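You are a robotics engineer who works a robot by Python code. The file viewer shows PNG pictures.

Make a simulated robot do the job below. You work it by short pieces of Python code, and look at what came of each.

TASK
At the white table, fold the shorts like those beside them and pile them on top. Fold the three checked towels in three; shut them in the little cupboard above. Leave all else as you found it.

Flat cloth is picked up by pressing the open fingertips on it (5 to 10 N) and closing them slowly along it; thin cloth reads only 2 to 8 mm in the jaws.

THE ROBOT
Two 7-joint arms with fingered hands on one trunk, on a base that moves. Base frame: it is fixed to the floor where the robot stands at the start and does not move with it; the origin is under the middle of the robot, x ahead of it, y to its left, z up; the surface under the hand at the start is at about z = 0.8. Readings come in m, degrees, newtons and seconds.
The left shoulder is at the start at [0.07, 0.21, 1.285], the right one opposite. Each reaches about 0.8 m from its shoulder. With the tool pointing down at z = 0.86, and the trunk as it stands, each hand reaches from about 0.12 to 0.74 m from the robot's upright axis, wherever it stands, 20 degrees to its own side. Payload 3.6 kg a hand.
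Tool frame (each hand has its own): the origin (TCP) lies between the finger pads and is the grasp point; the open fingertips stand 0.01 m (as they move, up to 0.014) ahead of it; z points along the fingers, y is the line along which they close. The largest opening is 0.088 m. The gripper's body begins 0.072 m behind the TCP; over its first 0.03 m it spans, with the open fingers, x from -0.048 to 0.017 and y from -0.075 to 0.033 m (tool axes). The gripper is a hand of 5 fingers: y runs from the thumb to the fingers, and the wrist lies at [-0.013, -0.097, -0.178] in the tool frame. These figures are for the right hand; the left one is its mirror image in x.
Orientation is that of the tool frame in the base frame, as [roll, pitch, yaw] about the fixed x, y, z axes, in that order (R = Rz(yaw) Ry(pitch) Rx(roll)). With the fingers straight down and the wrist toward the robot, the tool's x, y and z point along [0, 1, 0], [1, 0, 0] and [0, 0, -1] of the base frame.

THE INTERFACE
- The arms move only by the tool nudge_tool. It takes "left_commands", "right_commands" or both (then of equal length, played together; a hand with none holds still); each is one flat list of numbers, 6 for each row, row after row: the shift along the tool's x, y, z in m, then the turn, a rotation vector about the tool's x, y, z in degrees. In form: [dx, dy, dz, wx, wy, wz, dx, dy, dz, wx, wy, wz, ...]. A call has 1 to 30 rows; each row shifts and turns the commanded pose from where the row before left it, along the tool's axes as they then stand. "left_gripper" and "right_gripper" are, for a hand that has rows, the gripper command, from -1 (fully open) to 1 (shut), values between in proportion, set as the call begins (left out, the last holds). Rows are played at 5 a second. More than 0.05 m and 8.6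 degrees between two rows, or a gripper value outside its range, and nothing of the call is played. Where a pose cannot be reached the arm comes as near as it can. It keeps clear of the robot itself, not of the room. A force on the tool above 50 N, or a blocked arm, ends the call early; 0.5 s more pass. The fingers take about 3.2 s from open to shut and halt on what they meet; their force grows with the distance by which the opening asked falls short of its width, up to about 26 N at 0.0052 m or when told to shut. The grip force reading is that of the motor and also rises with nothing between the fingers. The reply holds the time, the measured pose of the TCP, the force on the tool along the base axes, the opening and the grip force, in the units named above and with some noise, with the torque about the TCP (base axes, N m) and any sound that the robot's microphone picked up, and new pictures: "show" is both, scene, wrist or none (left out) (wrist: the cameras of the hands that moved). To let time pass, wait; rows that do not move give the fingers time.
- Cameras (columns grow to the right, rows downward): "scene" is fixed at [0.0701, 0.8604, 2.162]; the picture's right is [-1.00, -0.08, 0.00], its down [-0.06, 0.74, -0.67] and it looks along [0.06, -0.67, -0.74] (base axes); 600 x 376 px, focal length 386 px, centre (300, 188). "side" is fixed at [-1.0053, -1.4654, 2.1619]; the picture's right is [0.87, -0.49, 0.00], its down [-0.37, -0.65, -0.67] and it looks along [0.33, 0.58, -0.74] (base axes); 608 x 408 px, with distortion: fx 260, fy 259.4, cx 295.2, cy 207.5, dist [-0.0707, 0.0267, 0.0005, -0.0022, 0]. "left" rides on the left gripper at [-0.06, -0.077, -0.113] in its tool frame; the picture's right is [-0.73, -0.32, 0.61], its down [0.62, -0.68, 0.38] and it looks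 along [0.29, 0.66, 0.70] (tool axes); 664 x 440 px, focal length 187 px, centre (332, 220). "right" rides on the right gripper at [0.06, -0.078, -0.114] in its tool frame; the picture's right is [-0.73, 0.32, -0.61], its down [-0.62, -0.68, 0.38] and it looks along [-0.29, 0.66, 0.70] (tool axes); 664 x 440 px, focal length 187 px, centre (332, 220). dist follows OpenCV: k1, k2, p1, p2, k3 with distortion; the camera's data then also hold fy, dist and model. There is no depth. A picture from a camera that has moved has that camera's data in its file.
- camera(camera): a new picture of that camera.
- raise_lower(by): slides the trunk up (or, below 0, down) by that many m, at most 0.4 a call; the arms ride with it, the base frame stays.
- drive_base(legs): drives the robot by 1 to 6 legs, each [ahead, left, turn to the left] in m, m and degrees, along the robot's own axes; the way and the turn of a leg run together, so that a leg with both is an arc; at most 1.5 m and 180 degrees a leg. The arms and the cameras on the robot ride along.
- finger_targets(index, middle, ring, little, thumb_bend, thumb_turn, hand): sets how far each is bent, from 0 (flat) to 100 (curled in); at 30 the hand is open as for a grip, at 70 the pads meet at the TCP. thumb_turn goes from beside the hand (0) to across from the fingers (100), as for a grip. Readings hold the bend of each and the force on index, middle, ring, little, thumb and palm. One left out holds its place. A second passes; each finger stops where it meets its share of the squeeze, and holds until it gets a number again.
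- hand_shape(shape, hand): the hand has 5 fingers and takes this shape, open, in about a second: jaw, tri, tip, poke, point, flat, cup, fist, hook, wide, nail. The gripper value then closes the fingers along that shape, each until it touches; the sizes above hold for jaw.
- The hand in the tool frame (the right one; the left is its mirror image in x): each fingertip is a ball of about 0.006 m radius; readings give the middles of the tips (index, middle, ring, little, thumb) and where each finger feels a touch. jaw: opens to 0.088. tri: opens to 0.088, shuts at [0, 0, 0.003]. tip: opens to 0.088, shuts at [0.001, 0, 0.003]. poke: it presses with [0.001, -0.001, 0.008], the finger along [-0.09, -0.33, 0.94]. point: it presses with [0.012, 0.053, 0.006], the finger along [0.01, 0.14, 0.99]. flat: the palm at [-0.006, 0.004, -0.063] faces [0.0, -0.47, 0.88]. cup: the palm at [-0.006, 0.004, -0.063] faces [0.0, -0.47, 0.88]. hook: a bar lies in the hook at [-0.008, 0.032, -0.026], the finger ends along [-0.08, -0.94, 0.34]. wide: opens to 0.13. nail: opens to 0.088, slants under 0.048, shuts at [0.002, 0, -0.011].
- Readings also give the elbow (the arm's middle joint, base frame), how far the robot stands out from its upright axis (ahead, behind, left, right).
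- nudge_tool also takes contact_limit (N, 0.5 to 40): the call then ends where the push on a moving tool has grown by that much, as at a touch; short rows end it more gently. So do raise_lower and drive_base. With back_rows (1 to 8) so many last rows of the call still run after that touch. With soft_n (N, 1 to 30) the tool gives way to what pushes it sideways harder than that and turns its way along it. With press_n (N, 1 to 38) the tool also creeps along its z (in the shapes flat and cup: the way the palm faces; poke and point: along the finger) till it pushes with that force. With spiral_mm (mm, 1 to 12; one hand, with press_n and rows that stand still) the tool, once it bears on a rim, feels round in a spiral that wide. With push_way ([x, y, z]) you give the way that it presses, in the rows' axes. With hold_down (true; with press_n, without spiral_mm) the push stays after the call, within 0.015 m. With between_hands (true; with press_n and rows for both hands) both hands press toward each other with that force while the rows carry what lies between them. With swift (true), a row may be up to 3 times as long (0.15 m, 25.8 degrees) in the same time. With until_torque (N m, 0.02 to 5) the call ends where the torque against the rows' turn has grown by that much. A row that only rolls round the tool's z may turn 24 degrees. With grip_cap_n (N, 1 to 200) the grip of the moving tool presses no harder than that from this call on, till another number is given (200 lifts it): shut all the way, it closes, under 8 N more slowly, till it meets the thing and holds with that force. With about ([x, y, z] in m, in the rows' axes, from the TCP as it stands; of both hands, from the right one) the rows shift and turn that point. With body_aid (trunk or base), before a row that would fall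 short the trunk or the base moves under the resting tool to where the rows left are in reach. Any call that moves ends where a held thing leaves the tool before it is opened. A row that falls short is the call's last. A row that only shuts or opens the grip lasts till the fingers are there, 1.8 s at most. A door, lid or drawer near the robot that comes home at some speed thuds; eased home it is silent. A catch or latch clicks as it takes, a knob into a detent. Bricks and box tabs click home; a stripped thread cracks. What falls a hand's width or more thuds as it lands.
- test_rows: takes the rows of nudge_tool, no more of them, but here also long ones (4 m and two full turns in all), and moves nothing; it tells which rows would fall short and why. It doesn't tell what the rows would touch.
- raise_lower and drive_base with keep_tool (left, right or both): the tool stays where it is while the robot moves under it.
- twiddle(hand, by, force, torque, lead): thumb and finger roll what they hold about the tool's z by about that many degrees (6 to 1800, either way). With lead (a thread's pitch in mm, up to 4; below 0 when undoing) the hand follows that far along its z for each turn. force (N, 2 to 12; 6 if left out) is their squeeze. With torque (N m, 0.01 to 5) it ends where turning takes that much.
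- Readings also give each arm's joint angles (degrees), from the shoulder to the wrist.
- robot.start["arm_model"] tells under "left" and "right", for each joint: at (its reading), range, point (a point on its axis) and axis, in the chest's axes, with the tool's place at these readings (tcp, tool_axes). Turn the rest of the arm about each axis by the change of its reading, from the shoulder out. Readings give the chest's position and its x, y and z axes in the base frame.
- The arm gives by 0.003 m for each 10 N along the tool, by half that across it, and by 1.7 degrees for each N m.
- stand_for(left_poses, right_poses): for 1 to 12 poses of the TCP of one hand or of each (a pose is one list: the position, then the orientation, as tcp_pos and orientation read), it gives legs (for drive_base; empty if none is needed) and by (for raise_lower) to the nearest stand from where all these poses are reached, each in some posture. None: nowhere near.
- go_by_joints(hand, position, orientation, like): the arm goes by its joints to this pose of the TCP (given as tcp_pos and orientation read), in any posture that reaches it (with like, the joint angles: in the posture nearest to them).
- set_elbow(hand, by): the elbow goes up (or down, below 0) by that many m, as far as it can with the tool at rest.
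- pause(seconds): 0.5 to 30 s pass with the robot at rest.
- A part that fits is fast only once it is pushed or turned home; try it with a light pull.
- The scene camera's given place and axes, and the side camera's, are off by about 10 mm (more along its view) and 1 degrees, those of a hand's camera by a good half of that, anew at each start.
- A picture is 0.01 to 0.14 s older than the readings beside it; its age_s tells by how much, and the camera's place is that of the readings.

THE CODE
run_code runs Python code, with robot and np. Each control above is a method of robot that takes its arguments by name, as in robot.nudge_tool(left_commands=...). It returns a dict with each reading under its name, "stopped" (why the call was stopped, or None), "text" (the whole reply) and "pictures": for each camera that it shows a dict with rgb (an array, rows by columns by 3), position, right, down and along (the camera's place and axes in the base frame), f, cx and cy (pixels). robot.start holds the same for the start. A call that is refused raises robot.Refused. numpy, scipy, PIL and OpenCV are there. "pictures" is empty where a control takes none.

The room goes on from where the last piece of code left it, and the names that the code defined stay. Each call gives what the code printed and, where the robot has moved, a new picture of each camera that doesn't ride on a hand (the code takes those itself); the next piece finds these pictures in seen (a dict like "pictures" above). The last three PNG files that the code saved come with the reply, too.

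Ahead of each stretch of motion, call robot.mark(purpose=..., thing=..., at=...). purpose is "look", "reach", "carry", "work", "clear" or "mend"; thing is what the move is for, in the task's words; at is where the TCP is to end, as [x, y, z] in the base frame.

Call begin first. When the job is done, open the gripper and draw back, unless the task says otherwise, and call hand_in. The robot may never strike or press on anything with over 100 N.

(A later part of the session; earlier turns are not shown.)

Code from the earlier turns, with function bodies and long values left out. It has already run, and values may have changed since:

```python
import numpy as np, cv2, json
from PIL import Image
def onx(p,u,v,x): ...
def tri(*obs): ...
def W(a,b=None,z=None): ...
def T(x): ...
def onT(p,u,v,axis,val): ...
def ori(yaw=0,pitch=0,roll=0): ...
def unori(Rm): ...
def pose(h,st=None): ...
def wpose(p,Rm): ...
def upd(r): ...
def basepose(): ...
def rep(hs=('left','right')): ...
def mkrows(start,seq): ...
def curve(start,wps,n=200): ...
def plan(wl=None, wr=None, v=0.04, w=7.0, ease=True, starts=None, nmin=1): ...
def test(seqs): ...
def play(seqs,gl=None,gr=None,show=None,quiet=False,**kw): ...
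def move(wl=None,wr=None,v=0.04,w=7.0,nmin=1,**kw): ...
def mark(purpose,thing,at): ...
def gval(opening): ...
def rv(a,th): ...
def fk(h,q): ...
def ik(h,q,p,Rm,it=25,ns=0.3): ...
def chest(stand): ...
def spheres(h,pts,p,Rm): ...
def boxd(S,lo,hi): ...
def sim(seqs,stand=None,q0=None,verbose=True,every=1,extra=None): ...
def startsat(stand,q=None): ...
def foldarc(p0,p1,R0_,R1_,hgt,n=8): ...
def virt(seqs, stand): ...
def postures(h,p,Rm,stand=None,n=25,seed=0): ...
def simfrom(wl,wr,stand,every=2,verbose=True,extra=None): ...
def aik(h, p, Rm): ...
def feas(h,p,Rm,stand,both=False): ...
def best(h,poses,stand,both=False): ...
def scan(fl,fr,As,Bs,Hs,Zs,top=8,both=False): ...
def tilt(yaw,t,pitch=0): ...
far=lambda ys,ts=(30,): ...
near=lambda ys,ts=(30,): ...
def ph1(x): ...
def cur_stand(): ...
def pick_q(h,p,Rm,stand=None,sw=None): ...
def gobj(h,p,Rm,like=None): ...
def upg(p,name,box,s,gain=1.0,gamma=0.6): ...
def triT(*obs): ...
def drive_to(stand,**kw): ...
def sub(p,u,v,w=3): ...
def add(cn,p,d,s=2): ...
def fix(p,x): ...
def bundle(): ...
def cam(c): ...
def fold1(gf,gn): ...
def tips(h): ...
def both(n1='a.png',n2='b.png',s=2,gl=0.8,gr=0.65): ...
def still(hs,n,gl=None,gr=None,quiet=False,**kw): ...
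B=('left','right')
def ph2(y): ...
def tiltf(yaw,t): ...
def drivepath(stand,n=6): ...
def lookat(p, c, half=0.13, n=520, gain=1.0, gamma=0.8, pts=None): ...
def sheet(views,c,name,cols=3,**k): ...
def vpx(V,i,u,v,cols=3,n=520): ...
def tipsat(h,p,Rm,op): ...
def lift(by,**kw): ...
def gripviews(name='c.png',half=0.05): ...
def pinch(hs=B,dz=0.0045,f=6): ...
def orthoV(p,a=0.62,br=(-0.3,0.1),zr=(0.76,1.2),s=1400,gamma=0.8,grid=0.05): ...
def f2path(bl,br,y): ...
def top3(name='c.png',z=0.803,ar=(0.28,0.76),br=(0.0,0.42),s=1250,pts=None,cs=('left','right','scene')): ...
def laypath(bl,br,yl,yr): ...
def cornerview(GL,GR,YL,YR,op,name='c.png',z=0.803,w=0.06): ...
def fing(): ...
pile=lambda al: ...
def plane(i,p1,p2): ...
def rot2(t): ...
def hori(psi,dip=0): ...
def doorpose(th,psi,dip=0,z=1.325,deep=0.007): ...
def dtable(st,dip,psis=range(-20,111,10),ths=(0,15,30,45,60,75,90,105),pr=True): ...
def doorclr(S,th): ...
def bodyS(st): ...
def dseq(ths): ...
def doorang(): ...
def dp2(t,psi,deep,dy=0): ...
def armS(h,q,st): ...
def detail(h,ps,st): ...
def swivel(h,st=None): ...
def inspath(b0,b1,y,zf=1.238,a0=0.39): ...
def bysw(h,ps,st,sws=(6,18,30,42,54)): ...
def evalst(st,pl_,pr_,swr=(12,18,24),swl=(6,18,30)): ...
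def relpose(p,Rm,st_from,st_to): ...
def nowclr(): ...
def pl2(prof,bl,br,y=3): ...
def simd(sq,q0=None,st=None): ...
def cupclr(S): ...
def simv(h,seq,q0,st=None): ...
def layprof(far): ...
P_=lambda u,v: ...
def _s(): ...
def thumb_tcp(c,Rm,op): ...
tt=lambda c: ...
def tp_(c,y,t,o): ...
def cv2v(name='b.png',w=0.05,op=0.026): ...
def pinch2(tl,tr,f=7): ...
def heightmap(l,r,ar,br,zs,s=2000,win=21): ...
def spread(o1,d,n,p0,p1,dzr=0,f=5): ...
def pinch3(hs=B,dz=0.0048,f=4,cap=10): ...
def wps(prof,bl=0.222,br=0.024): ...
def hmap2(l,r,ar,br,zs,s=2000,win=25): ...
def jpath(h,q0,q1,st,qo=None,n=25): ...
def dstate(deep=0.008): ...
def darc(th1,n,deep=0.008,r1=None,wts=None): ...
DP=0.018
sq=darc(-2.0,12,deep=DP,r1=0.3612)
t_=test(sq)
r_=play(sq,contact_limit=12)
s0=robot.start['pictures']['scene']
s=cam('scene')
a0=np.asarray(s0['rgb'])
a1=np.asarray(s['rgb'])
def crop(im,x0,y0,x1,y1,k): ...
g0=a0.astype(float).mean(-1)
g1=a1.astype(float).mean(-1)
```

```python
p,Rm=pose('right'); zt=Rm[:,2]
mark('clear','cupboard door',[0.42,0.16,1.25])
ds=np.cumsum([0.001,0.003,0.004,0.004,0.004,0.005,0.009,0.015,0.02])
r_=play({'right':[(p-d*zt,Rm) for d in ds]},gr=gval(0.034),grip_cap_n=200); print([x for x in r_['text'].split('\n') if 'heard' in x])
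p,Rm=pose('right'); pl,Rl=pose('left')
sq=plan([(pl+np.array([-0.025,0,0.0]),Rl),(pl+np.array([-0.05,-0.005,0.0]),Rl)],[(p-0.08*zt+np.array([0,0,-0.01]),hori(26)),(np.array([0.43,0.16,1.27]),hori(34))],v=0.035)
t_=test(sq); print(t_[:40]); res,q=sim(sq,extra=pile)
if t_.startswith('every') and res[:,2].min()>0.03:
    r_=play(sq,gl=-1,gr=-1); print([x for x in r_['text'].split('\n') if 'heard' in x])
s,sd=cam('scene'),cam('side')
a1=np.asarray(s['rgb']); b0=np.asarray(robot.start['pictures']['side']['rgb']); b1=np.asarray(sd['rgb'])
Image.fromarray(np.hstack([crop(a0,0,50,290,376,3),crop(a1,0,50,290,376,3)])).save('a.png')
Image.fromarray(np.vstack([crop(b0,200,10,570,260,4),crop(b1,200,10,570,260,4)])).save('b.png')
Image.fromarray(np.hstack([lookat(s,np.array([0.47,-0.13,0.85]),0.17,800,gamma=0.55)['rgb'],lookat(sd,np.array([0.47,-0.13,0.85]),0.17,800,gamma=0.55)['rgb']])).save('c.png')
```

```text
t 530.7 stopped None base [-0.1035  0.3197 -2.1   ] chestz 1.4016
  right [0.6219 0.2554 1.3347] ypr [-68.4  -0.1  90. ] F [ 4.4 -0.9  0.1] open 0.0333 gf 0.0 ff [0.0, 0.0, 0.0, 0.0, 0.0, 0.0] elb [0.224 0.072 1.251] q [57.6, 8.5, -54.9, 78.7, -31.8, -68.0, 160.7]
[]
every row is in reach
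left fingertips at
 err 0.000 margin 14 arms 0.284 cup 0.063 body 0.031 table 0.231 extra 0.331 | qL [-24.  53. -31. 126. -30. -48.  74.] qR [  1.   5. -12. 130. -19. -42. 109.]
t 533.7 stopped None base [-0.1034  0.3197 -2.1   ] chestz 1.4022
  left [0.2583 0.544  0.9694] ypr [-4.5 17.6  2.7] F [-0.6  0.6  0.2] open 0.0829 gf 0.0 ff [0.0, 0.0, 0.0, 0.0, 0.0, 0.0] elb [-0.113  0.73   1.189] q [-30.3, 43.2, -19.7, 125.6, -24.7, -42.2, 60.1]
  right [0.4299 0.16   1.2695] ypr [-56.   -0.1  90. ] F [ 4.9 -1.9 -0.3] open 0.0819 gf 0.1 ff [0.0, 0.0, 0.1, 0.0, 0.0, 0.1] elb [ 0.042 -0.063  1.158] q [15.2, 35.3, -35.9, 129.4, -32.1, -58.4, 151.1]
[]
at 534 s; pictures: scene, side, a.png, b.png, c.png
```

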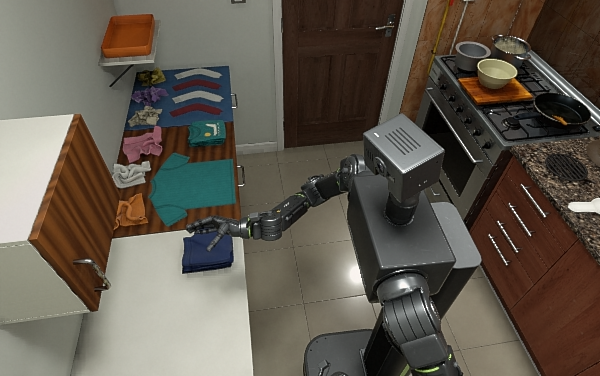

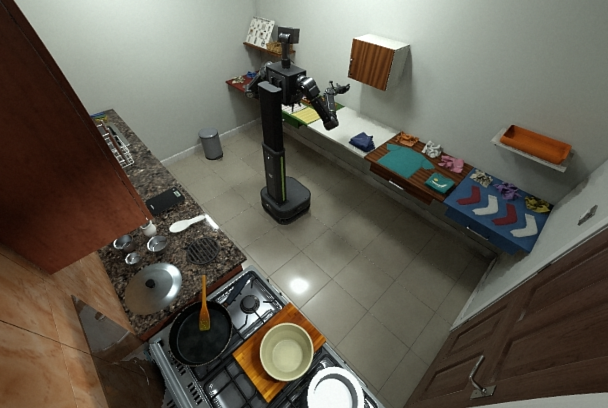

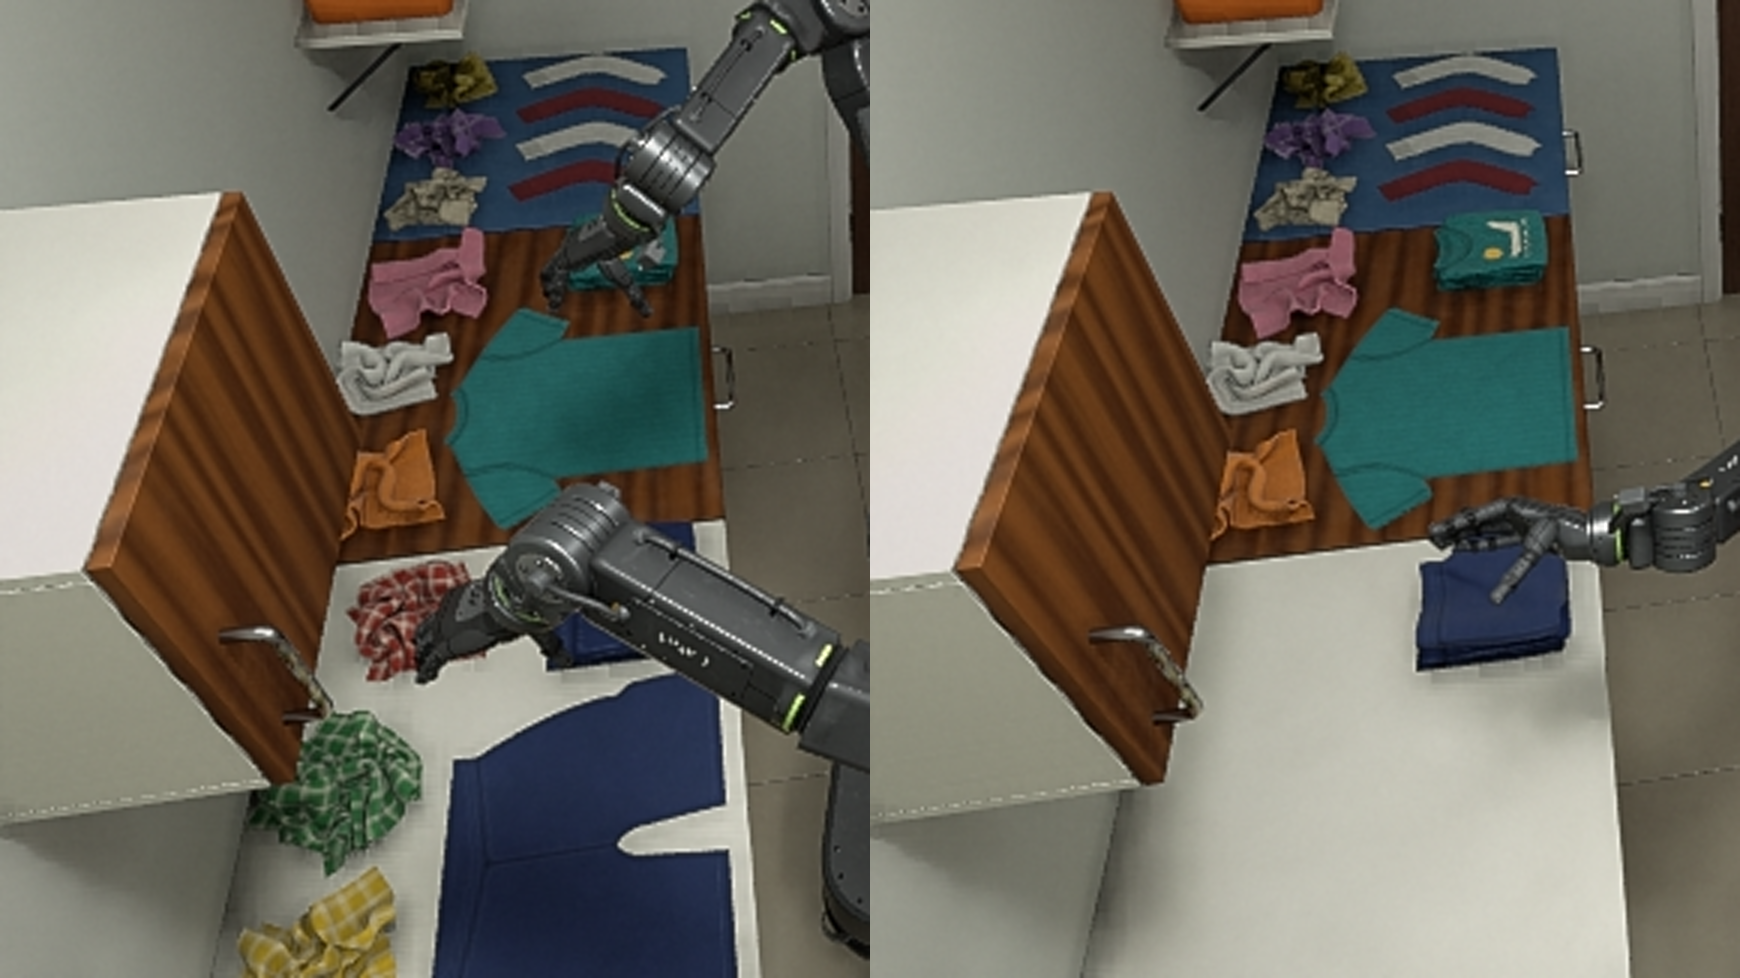

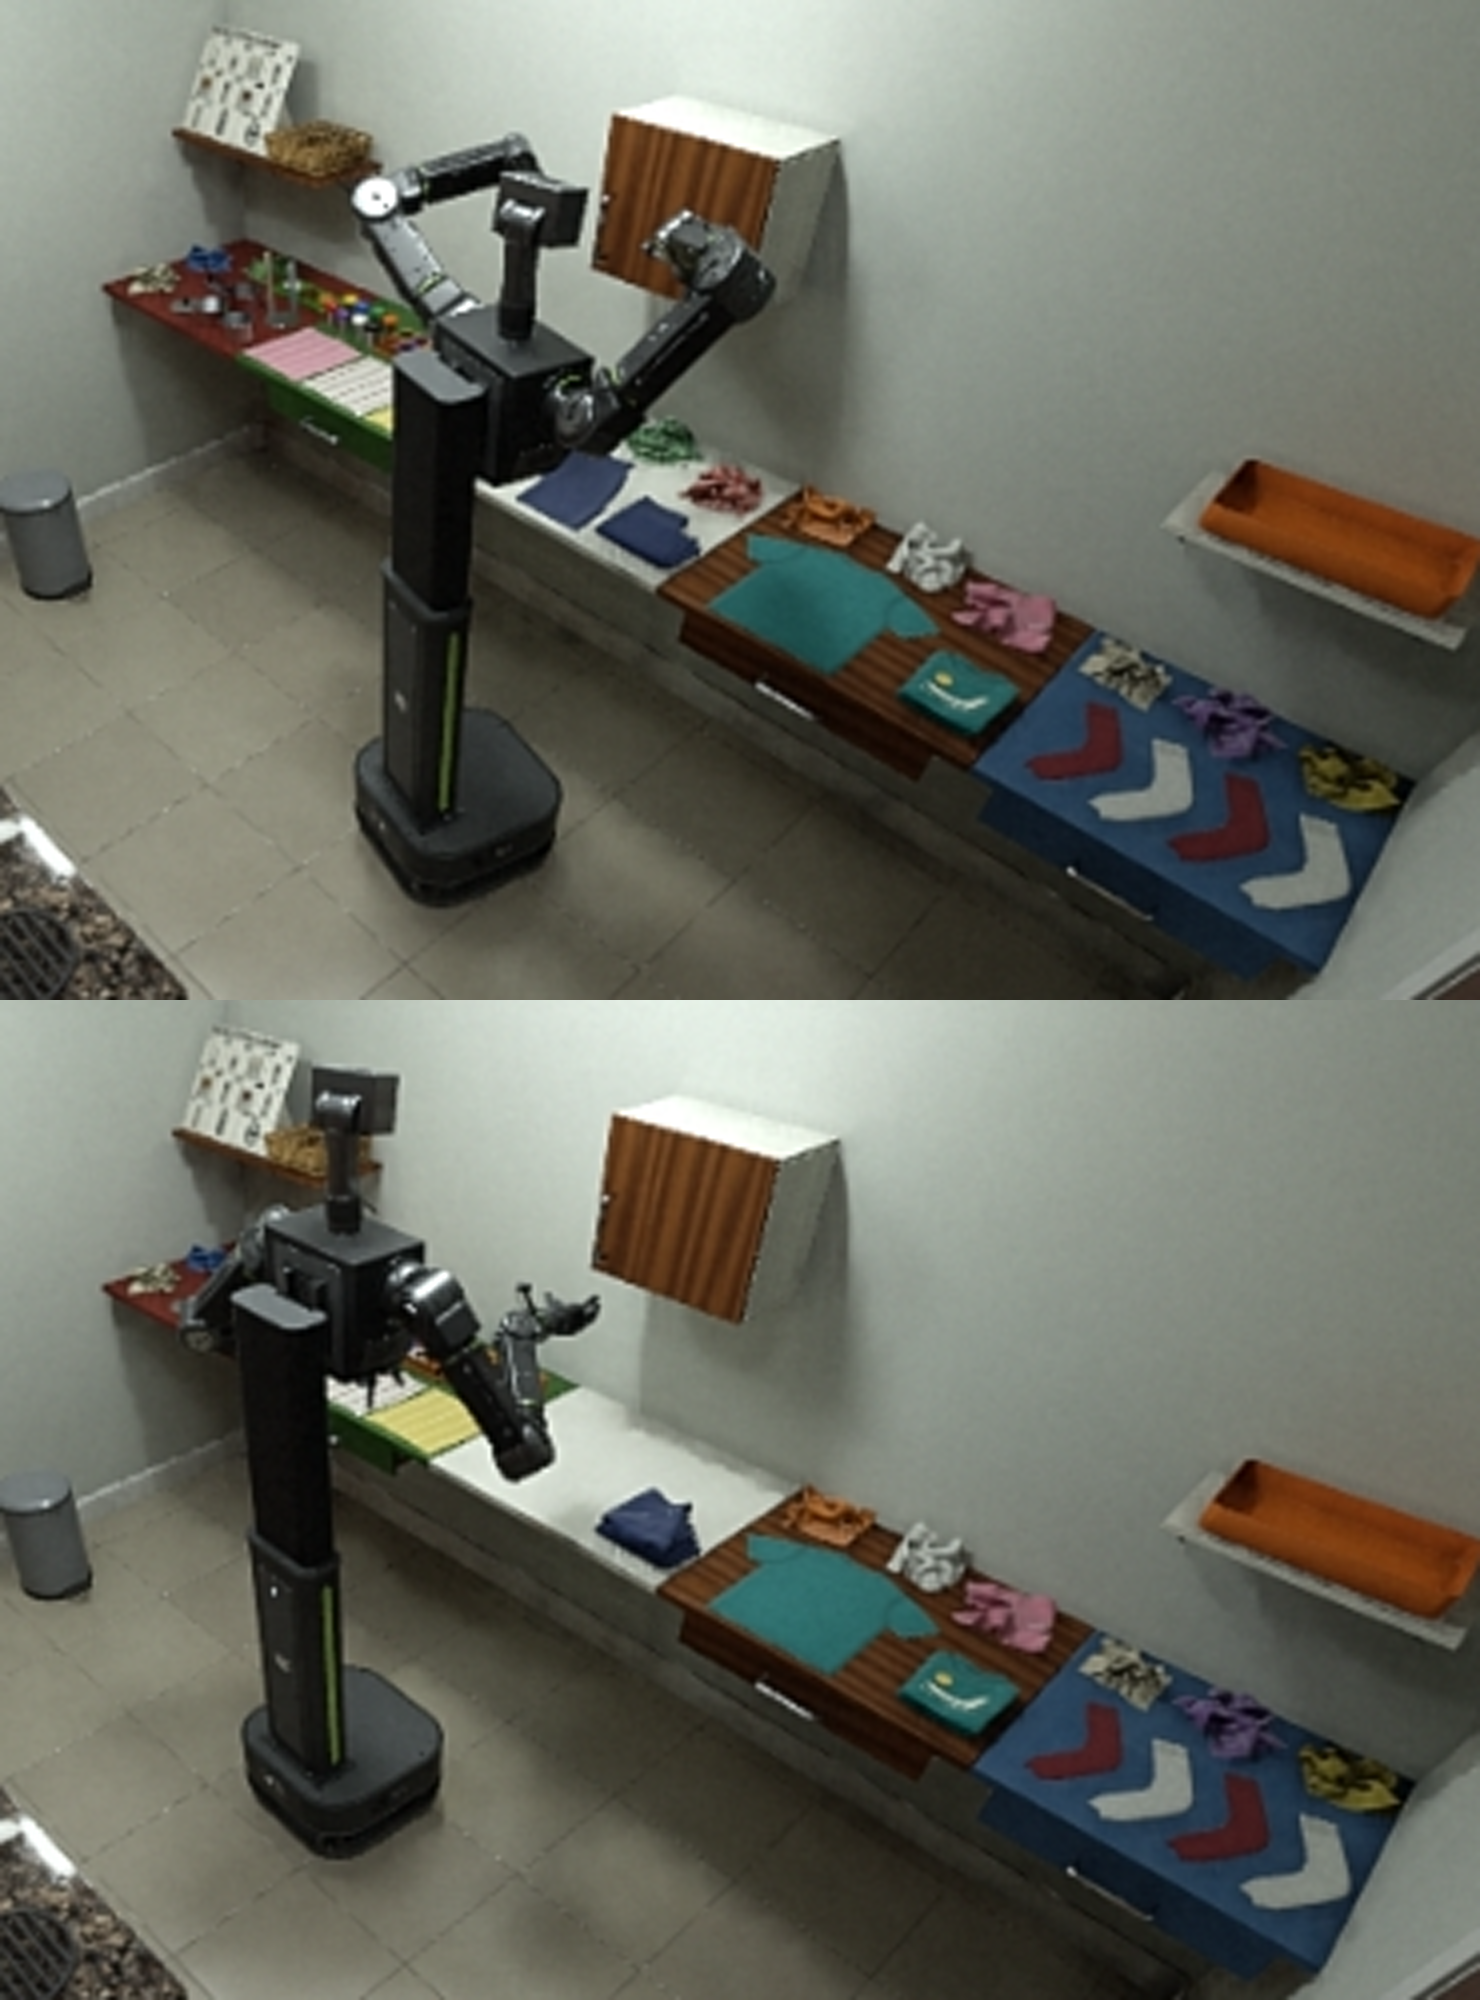

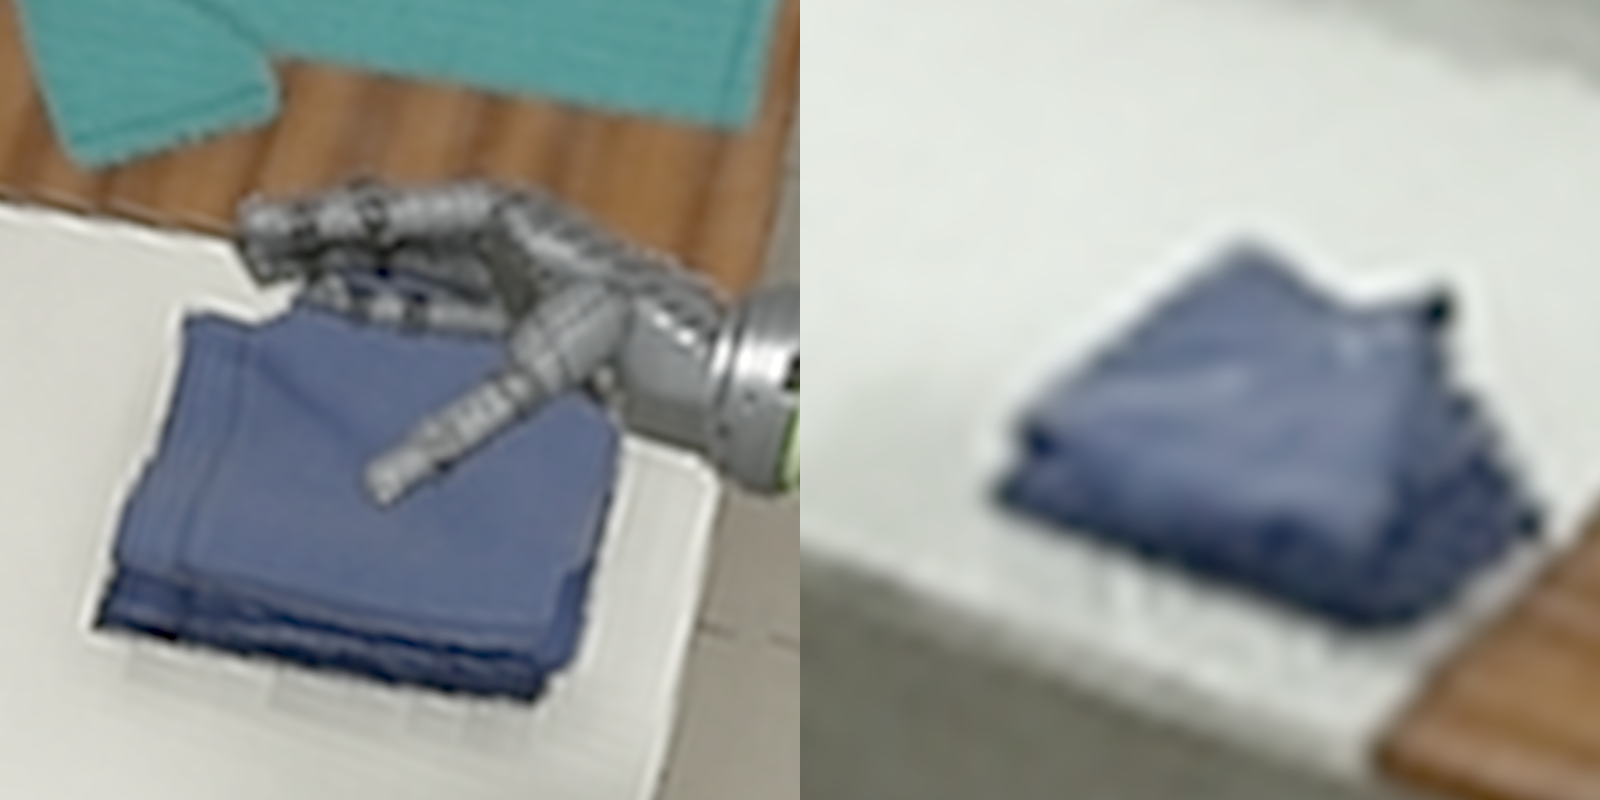

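```python
g1=np.asarray(cam('scene')['rgb']).astype(float).mean(-1)
print('door region, mean and max difference from the start picture:',np.abs(g1-g0)[115:285,20:100].mean().round(2),np.abs(g1-g0)[115:285,20:100].max().round(1))
rep(B)
```

```text
door region, mean and max difference from the start picture: 0.97 40.7
t 533.7 stopped None base [-0.1034  0.3197 -2.1   ] chestz 1.4022
  left [0.2583 0.544  0.9694] ypr [-4.5 17.6  2.7] F [-0.6  0.6  0.2] open 0.0829 gf 0.0 ff [0.0, 0.0, 0.0, 0.0, 0.0, 0.0] elb [-0.113  0.73   1.189] q [-30.3, 43.2, -19.7, 125.6, -24.7, -42.2, 60.1]
  right [0.4299 0.16   1.2695] ypr [-56.   -0.1  90. ] F [ 4.9 -1.9 -0.3] open 0.0819 gf 0.1 ff [0.0, 0.0, 0.1, 0.0, 0.0, 0.1] elb [ 0.042 -0.063  1.158] q [15.2, 35.3, -35.9, 129.4, -32.1, -58.4, 151.1]
at 536 s; pictures: none, as the robot has not moved
```

```python
from PIL import Image
for c in ["scene","side"]:
    r = robot.camera(camera=c)
    p = r["pictures"][c]
    im = Image.fromarray(np.asarray(p["rgb"]).astype(np.uint8))
    im = im.resize((im.width*2, im.height*2), Image.LANCZOS)
    im.save(f"final_{c}.png")
print(r["text"][:1500])
```

```text
taken
at 538 s; pictures: final_scene.png, final_side.png
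```

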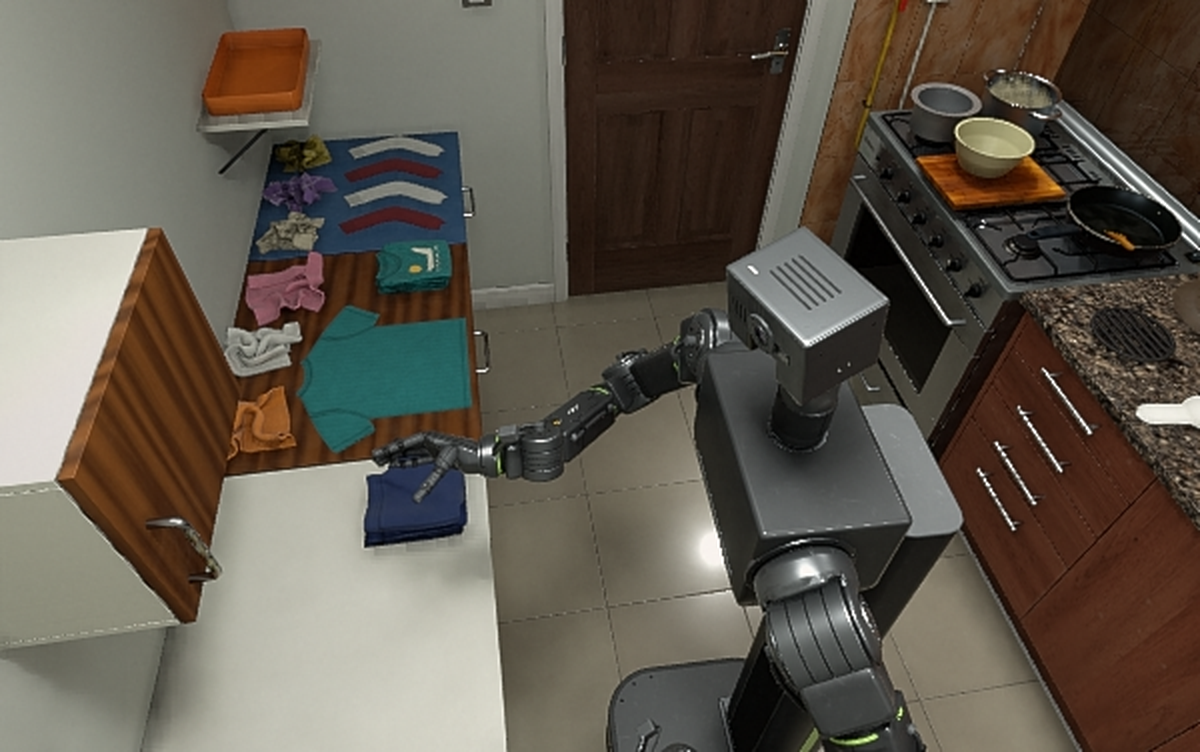

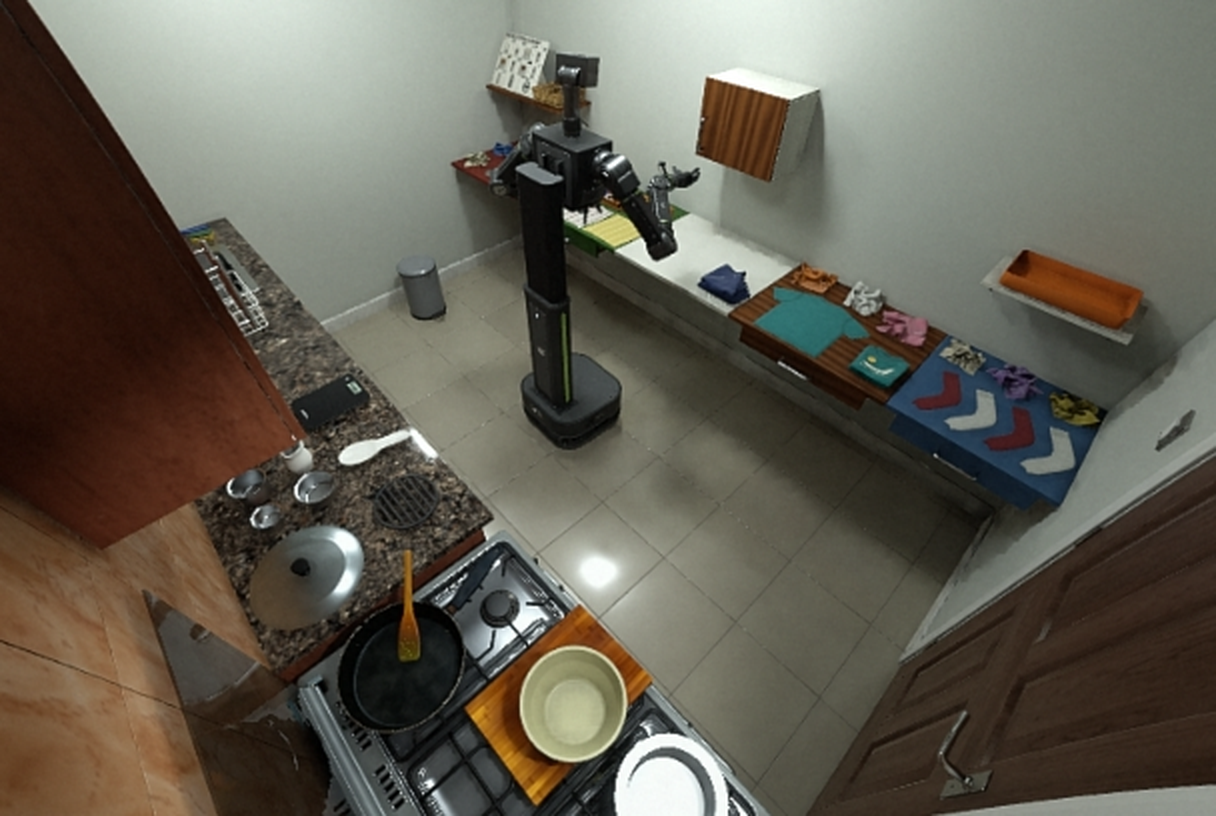

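Request:
hand_in()

```text
Handed in.
```

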